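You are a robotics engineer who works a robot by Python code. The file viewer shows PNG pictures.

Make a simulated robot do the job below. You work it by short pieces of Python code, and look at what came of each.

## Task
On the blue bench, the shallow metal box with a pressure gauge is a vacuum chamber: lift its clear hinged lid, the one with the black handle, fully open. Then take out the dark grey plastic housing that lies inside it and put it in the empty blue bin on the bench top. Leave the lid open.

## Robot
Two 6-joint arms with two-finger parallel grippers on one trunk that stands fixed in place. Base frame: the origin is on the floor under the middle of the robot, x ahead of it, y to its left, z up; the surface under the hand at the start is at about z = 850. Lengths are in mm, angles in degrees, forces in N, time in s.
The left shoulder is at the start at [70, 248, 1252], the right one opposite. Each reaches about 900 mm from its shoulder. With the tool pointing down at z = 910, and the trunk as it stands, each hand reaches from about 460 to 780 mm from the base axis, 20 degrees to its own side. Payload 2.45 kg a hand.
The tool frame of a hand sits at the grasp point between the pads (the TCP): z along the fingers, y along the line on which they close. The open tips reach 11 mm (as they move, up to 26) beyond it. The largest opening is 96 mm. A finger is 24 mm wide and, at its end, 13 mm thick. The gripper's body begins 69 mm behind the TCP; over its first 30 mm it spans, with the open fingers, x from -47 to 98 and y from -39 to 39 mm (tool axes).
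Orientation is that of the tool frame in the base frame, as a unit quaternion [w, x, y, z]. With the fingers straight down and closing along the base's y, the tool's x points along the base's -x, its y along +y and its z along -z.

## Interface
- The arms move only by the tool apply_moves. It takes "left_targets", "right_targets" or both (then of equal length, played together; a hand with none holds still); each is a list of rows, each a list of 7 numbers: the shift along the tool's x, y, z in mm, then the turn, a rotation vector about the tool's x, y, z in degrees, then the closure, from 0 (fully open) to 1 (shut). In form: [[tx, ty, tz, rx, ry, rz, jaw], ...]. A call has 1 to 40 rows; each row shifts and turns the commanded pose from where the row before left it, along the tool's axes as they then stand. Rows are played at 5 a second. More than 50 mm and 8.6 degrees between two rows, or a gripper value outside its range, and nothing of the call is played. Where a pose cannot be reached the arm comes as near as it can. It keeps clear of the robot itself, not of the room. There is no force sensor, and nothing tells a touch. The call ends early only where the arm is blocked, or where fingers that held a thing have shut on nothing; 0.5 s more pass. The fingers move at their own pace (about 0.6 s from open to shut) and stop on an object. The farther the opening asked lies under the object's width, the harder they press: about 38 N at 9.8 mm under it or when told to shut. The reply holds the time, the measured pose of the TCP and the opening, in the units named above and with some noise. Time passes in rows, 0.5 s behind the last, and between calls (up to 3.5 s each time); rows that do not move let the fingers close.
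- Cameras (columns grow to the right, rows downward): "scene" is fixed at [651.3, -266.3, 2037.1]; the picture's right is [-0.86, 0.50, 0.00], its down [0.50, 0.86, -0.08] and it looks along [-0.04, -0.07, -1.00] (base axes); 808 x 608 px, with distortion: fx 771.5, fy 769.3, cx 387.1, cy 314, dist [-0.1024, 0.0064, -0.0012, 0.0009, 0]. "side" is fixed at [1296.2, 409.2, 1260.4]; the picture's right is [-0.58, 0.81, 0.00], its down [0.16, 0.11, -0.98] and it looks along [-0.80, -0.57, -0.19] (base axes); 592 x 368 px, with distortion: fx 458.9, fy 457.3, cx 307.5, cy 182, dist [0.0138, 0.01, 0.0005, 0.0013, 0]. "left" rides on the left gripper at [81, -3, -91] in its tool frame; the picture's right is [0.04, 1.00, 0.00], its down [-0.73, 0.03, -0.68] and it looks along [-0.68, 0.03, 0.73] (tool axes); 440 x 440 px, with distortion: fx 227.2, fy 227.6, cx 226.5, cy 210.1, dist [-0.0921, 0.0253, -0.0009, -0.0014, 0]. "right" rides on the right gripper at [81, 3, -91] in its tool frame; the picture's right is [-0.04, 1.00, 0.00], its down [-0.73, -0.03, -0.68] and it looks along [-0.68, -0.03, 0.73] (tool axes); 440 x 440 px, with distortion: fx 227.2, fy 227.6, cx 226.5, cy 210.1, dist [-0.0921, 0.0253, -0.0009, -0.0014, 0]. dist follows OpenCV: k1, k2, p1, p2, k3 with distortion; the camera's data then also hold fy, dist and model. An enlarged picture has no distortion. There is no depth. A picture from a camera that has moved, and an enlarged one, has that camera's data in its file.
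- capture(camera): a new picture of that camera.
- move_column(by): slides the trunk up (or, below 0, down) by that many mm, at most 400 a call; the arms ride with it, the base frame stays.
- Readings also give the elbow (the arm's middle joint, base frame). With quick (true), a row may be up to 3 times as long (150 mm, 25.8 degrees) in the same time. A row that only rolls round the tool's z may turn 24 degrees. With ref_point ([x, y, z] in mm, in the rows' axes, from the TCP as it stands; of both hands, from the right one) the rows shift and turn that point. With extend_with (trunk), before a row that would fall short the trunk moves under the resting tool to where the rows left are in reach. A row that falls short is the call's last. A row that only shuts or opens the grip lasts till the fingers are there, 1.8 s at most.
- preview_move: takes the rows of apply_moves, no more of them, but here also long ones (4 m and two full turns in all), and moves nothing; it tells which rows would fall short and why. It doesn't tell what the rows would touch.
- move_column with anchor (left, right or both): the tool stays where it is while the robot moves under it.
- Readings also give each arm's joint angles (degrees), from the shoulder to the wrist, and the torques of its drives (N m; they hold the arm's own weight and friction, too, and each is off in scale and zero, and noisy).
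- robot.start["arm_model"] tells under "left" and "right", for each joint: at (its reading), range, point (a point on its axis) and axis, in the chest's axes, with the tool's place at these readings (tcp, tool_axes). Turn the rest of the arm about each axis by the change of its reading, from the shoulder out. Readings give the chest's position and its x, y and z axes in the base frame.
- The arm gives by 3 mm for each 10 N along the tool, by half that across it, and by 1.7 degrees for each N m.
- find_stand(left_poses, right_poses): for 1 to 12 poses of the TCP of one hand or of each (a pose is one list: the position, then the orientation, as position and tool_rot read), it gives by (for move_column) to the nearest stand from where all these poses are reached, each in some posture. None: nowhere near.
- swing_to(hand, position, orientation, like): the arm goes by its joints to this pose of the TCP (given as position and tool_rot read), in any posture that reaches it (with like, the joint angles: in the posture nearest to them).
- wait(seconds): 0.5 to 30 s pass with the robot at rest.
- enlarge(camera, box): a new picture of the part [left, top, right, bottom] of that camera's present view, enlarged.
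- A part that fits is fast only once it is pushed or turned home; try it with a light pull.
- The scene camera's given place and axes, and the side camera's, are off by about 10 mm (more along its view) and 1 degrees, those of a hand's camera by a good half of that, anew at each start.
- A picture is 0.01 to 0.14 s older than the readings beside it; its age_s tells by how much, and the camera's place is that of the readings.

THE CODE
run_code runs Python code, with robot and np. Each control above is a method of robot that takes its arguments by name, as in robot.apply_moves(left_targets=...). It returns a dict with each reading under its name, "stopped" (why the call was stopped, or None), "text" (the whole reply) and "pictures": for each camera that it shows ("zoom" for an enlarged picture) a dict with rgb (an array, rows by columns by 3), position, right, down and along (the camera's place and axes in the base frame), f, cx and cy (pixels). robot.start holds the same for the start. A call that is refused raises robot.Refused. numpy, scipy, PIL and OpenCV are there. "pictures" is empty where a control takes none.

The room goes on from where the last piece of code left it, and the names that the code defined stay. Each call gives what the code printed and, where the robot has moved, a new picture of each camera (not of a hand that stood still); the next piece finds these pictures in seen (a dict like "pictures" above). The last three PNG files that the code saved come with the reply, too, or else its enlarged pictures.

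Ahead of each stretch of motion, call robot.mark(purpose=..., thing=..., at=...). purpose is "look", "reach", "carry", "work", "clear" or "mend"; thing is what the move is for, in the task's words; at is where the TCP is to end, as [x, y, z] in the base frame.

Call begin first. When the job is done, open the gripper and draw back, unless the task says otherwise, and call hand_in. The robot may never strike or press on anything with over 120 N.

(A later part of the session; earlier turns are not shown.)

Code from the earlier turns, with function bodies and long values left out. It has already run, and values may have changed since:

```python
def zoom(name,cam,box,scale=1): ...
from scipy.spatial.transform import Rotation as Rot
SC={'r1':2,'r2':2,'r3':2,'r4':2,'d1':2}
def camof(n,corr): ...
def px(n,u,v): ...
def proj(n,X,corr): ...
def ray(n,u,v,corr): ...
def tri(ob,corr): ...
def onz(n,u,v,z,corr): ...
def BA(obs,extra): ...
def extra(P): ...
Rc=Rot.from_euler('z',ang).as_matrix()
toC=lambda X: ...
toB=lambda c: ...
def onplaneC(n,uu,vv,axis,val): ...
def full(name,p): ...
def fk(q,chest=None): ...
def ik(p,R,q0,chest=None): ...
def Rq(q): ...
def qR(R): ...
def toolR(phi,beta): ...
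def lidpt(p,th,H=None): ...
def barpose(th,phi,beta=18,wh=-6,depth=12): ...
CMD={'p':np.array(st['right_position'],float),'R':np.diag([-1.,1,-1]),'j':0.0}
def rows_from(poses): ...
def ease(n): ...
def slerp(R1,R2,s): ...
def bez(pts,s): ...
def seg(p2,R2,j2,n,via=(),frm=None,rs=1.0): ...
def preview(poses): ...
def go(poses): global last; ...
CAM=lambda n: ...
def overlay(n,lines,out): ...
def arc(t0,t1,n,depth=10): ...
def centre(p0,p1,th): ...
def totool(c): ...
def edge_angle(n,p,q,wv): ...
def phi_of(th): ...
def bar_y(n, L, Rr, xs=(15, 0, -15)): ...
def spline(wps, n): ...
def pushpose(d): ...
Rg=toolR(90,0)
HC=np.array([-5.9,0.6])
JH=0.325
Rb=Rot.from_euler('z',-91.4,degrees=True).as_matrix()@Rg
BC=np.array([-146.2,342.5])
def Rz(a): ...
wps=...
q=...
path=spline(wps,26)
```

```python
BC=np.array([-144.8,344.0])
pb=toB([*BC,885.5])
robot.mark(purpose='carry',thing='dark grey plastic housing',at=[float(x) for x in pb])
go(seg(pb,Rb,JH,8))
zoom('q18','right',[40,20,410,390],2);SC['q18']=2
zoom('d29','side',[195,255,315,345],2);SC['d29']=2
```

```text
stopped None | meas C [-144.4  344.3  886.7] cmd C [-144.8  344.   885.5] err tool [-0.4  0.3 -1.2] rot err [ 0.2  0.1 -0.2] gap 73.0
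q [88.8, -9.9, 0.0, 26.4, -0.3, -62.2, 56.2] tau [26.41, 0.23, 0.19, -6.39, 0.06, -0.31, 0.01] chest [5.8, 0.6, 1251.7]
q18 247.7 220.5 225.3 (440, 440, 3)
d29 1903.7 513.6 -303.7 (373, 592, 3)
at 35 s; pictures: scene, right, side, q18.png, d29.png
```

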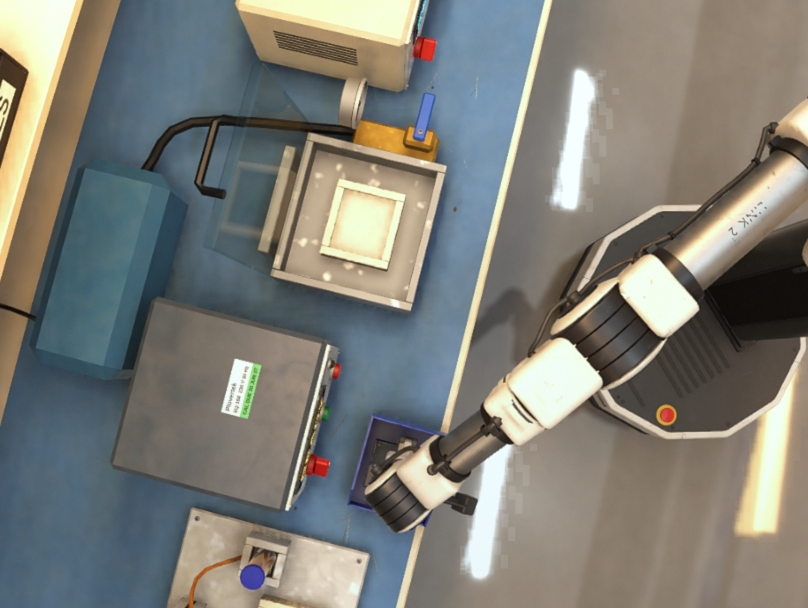

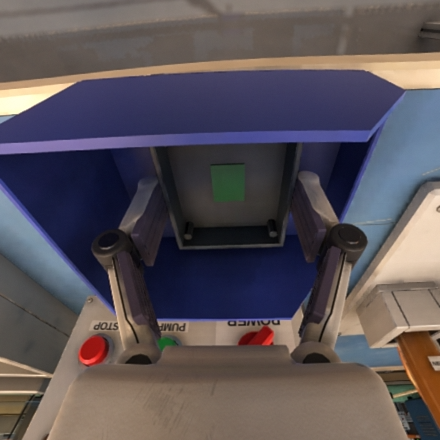

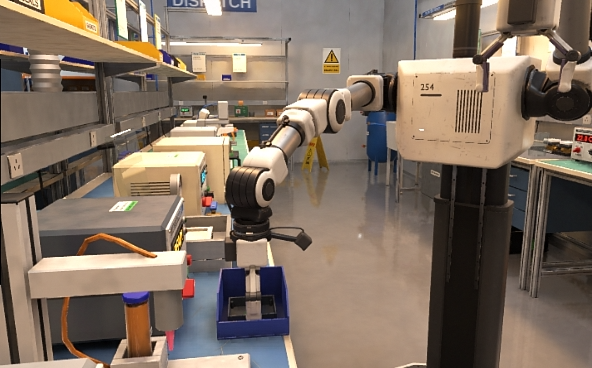

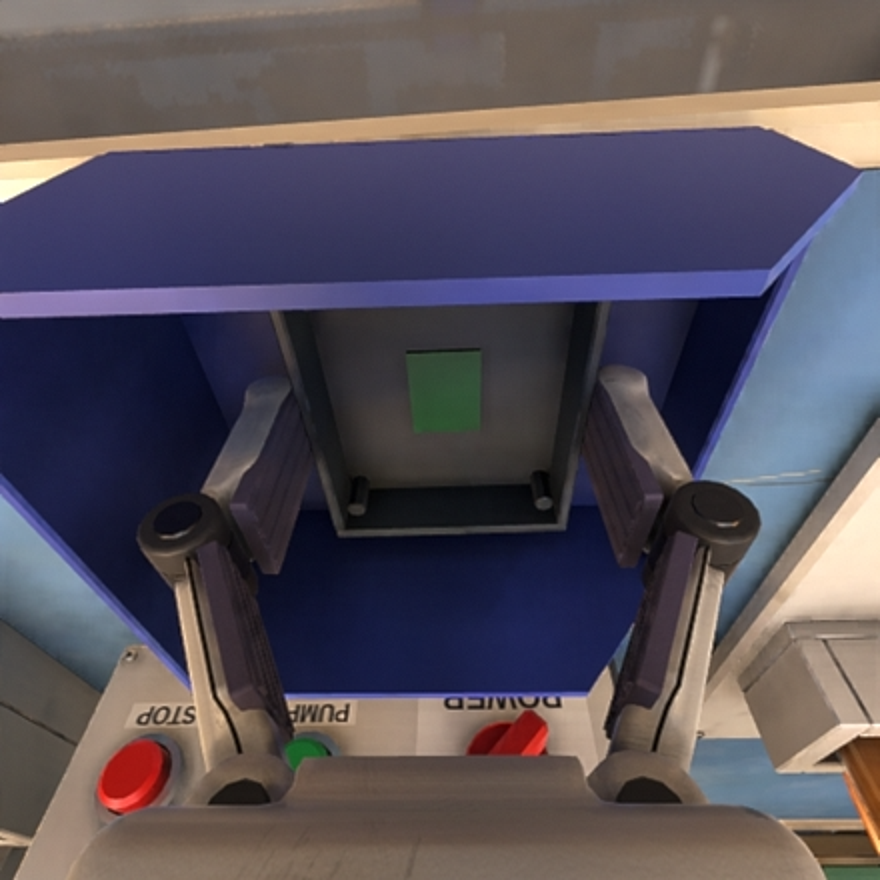

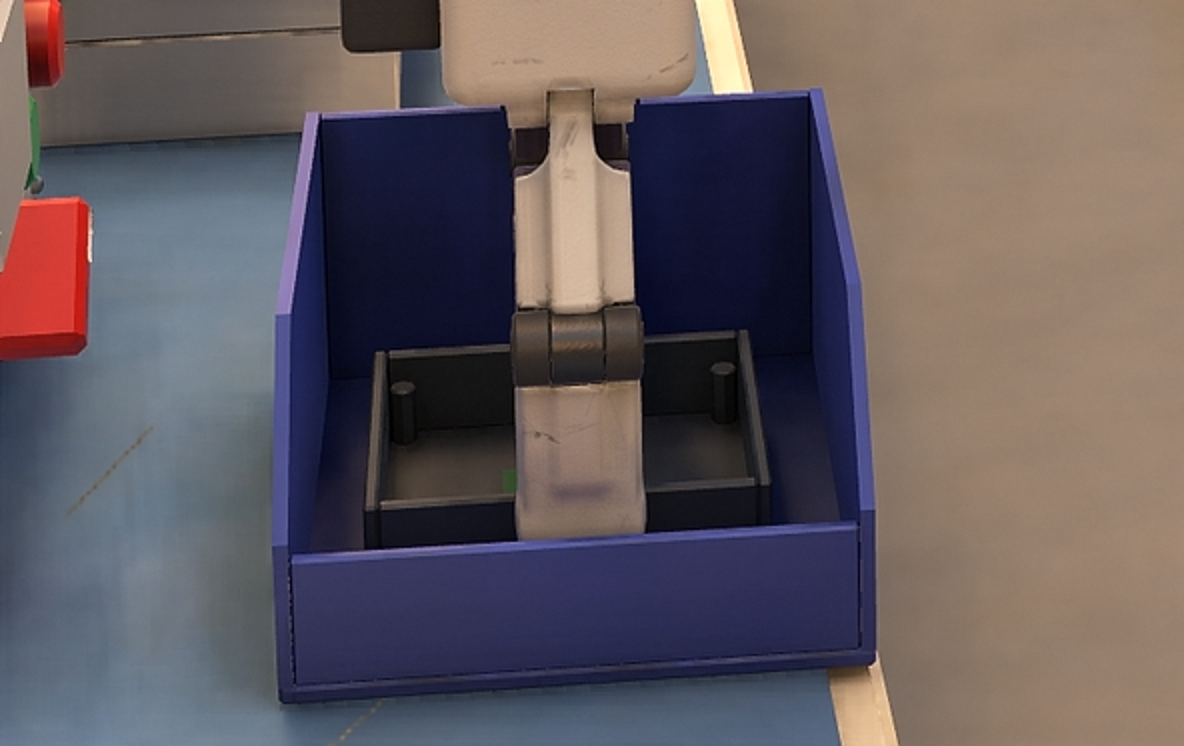

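```python
pend=toB([-215,290,1090])
robot.mark(purpose='clear',thing='dark grey plastic housing',at=[float(x) for x in pend])
JO=0.135
p1=toB([*BC,885])
saved=dict(CMD);CMD.update(p=p1,j=JO)
up=spline([(toB([*BC,925]),Rb,JO),(toB([*BC,965]),Rb,JO),(toB([-165,330,1030]),Rb,0.0),(pend,Rb,0.0)],11)
CMD.update(saved)
go([(p1,Rb,JO),(p1,Rb,JO),(p1,Rb,JO)]+up)
zoom('s15','scene',[300,390,500,540],1)
zoom('d30','side',[195,255,315,345],2);SC['d30']=2
zoom('d31','side',[90,110,150,150],2);SC['d31']=2
```

```text
stopped None | meas C [-214.8  289.2 1090.3] cmd C [-215.  290. 1090.] err tool [-0.2 -0.8 -0.3] rot err [-0.  -0.1  0.4] gap 93.7
q [130.0, -15.2, 0.0, 76.3, 12.0, -52.9, 51.1] tau [24.44, 3.39, 0.61, -6.18, 0.05, -0.14, 0.07] chest [6.2, 0.6, 1251.6]
s15 3070.9 352.2 -304.0 (609, 808, 3)
d30 1903.7 513.6 -303.7 (373, 592, 3)
d31 4272.6 2039.5 672.2 (373, 592, 3)
at 38 s; pictures: scene, right, side, s15.png, d30.png, d31.png
```

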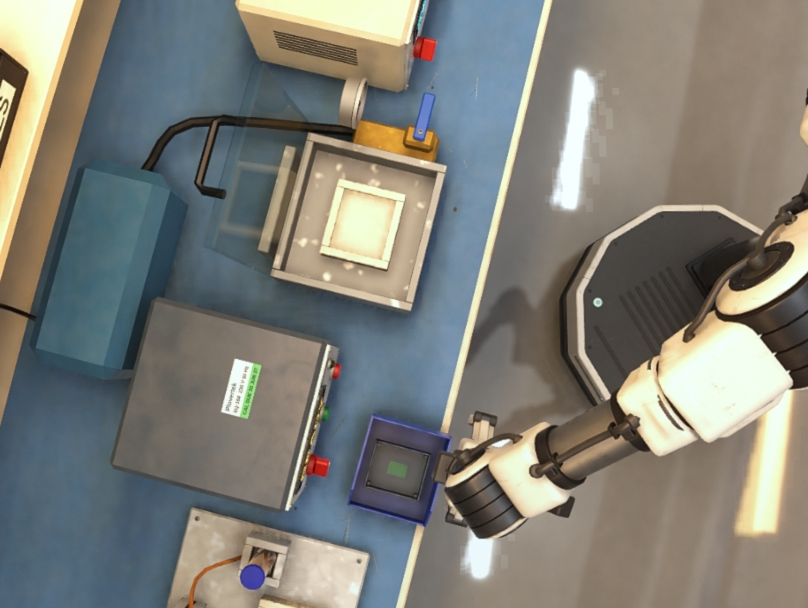

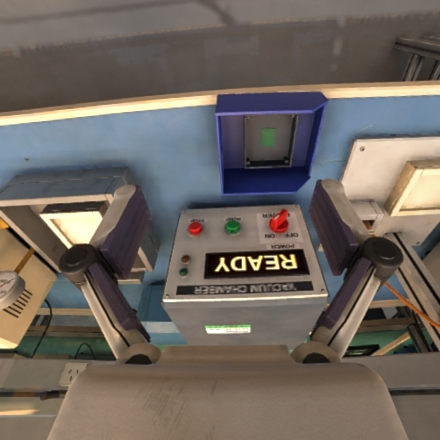

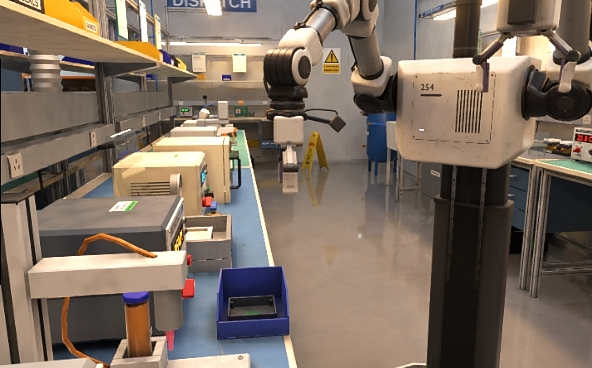

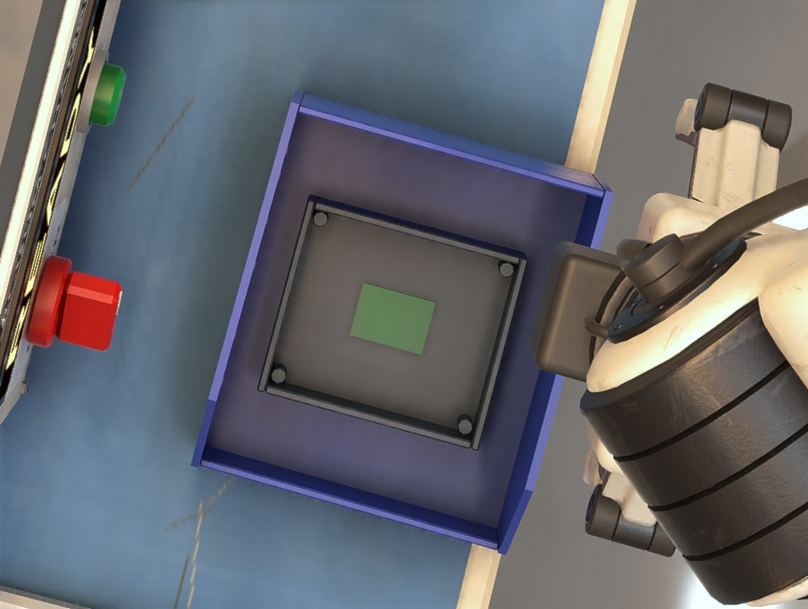

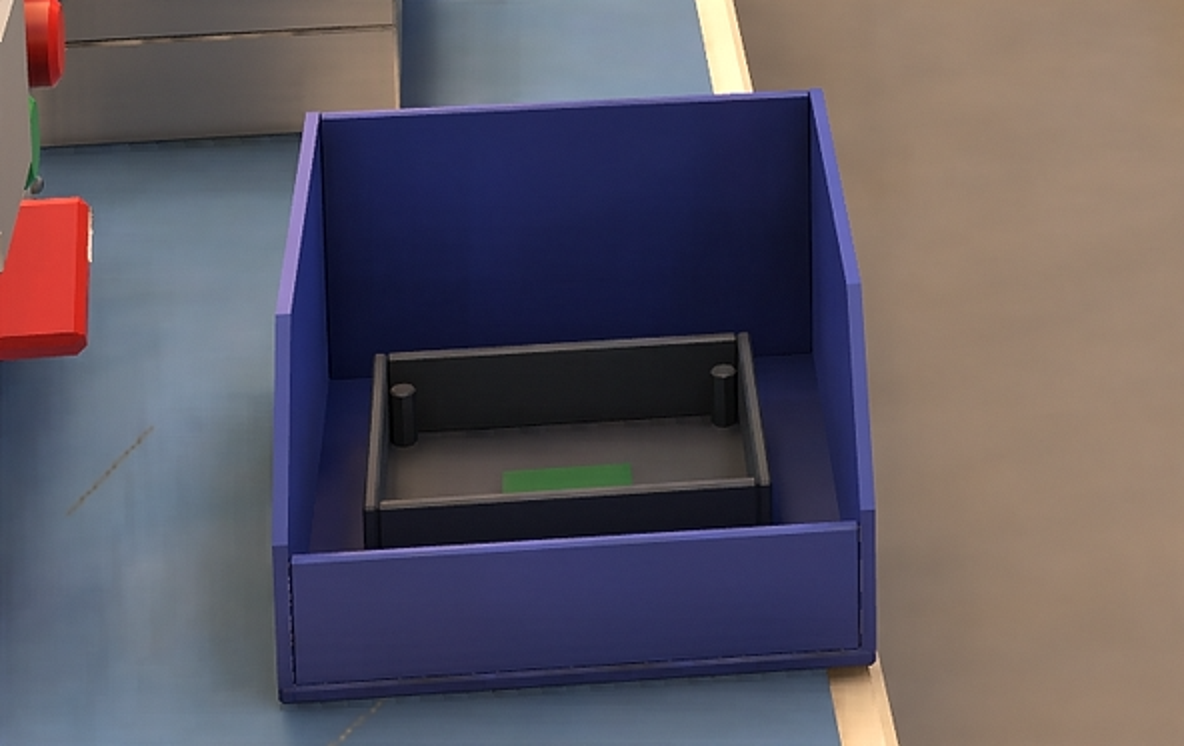

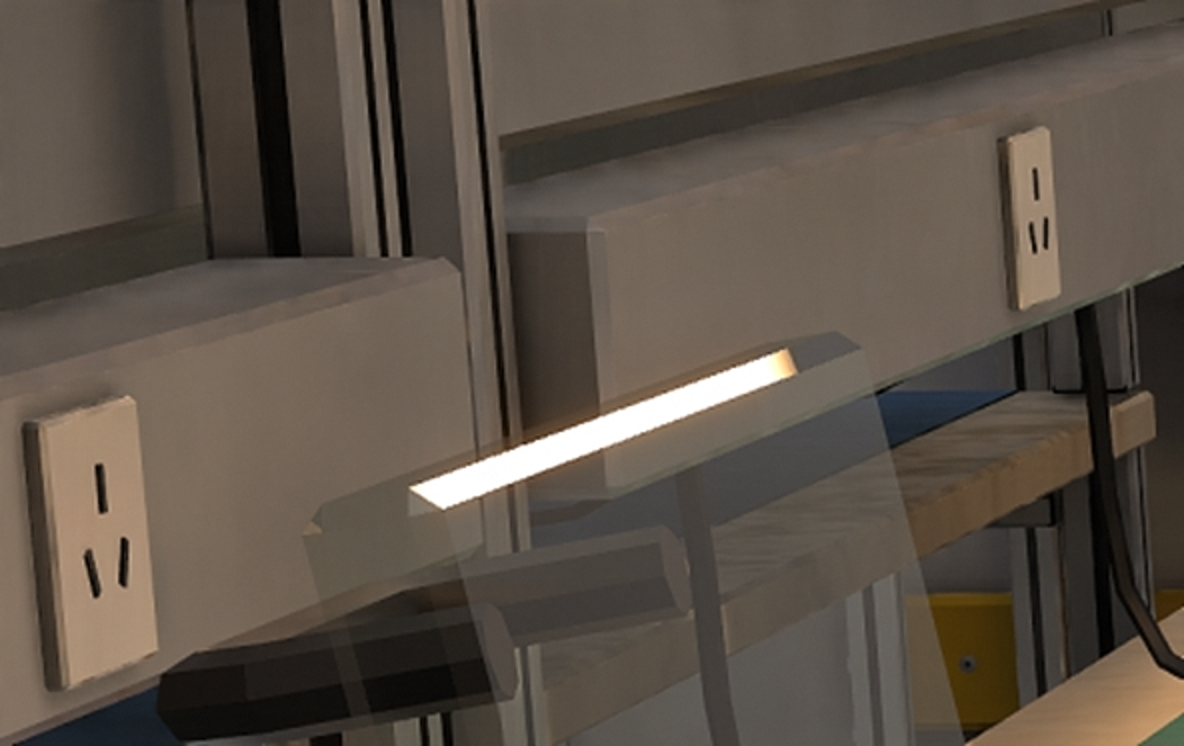

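Request:
hand_in()

```text
Handed in.
```

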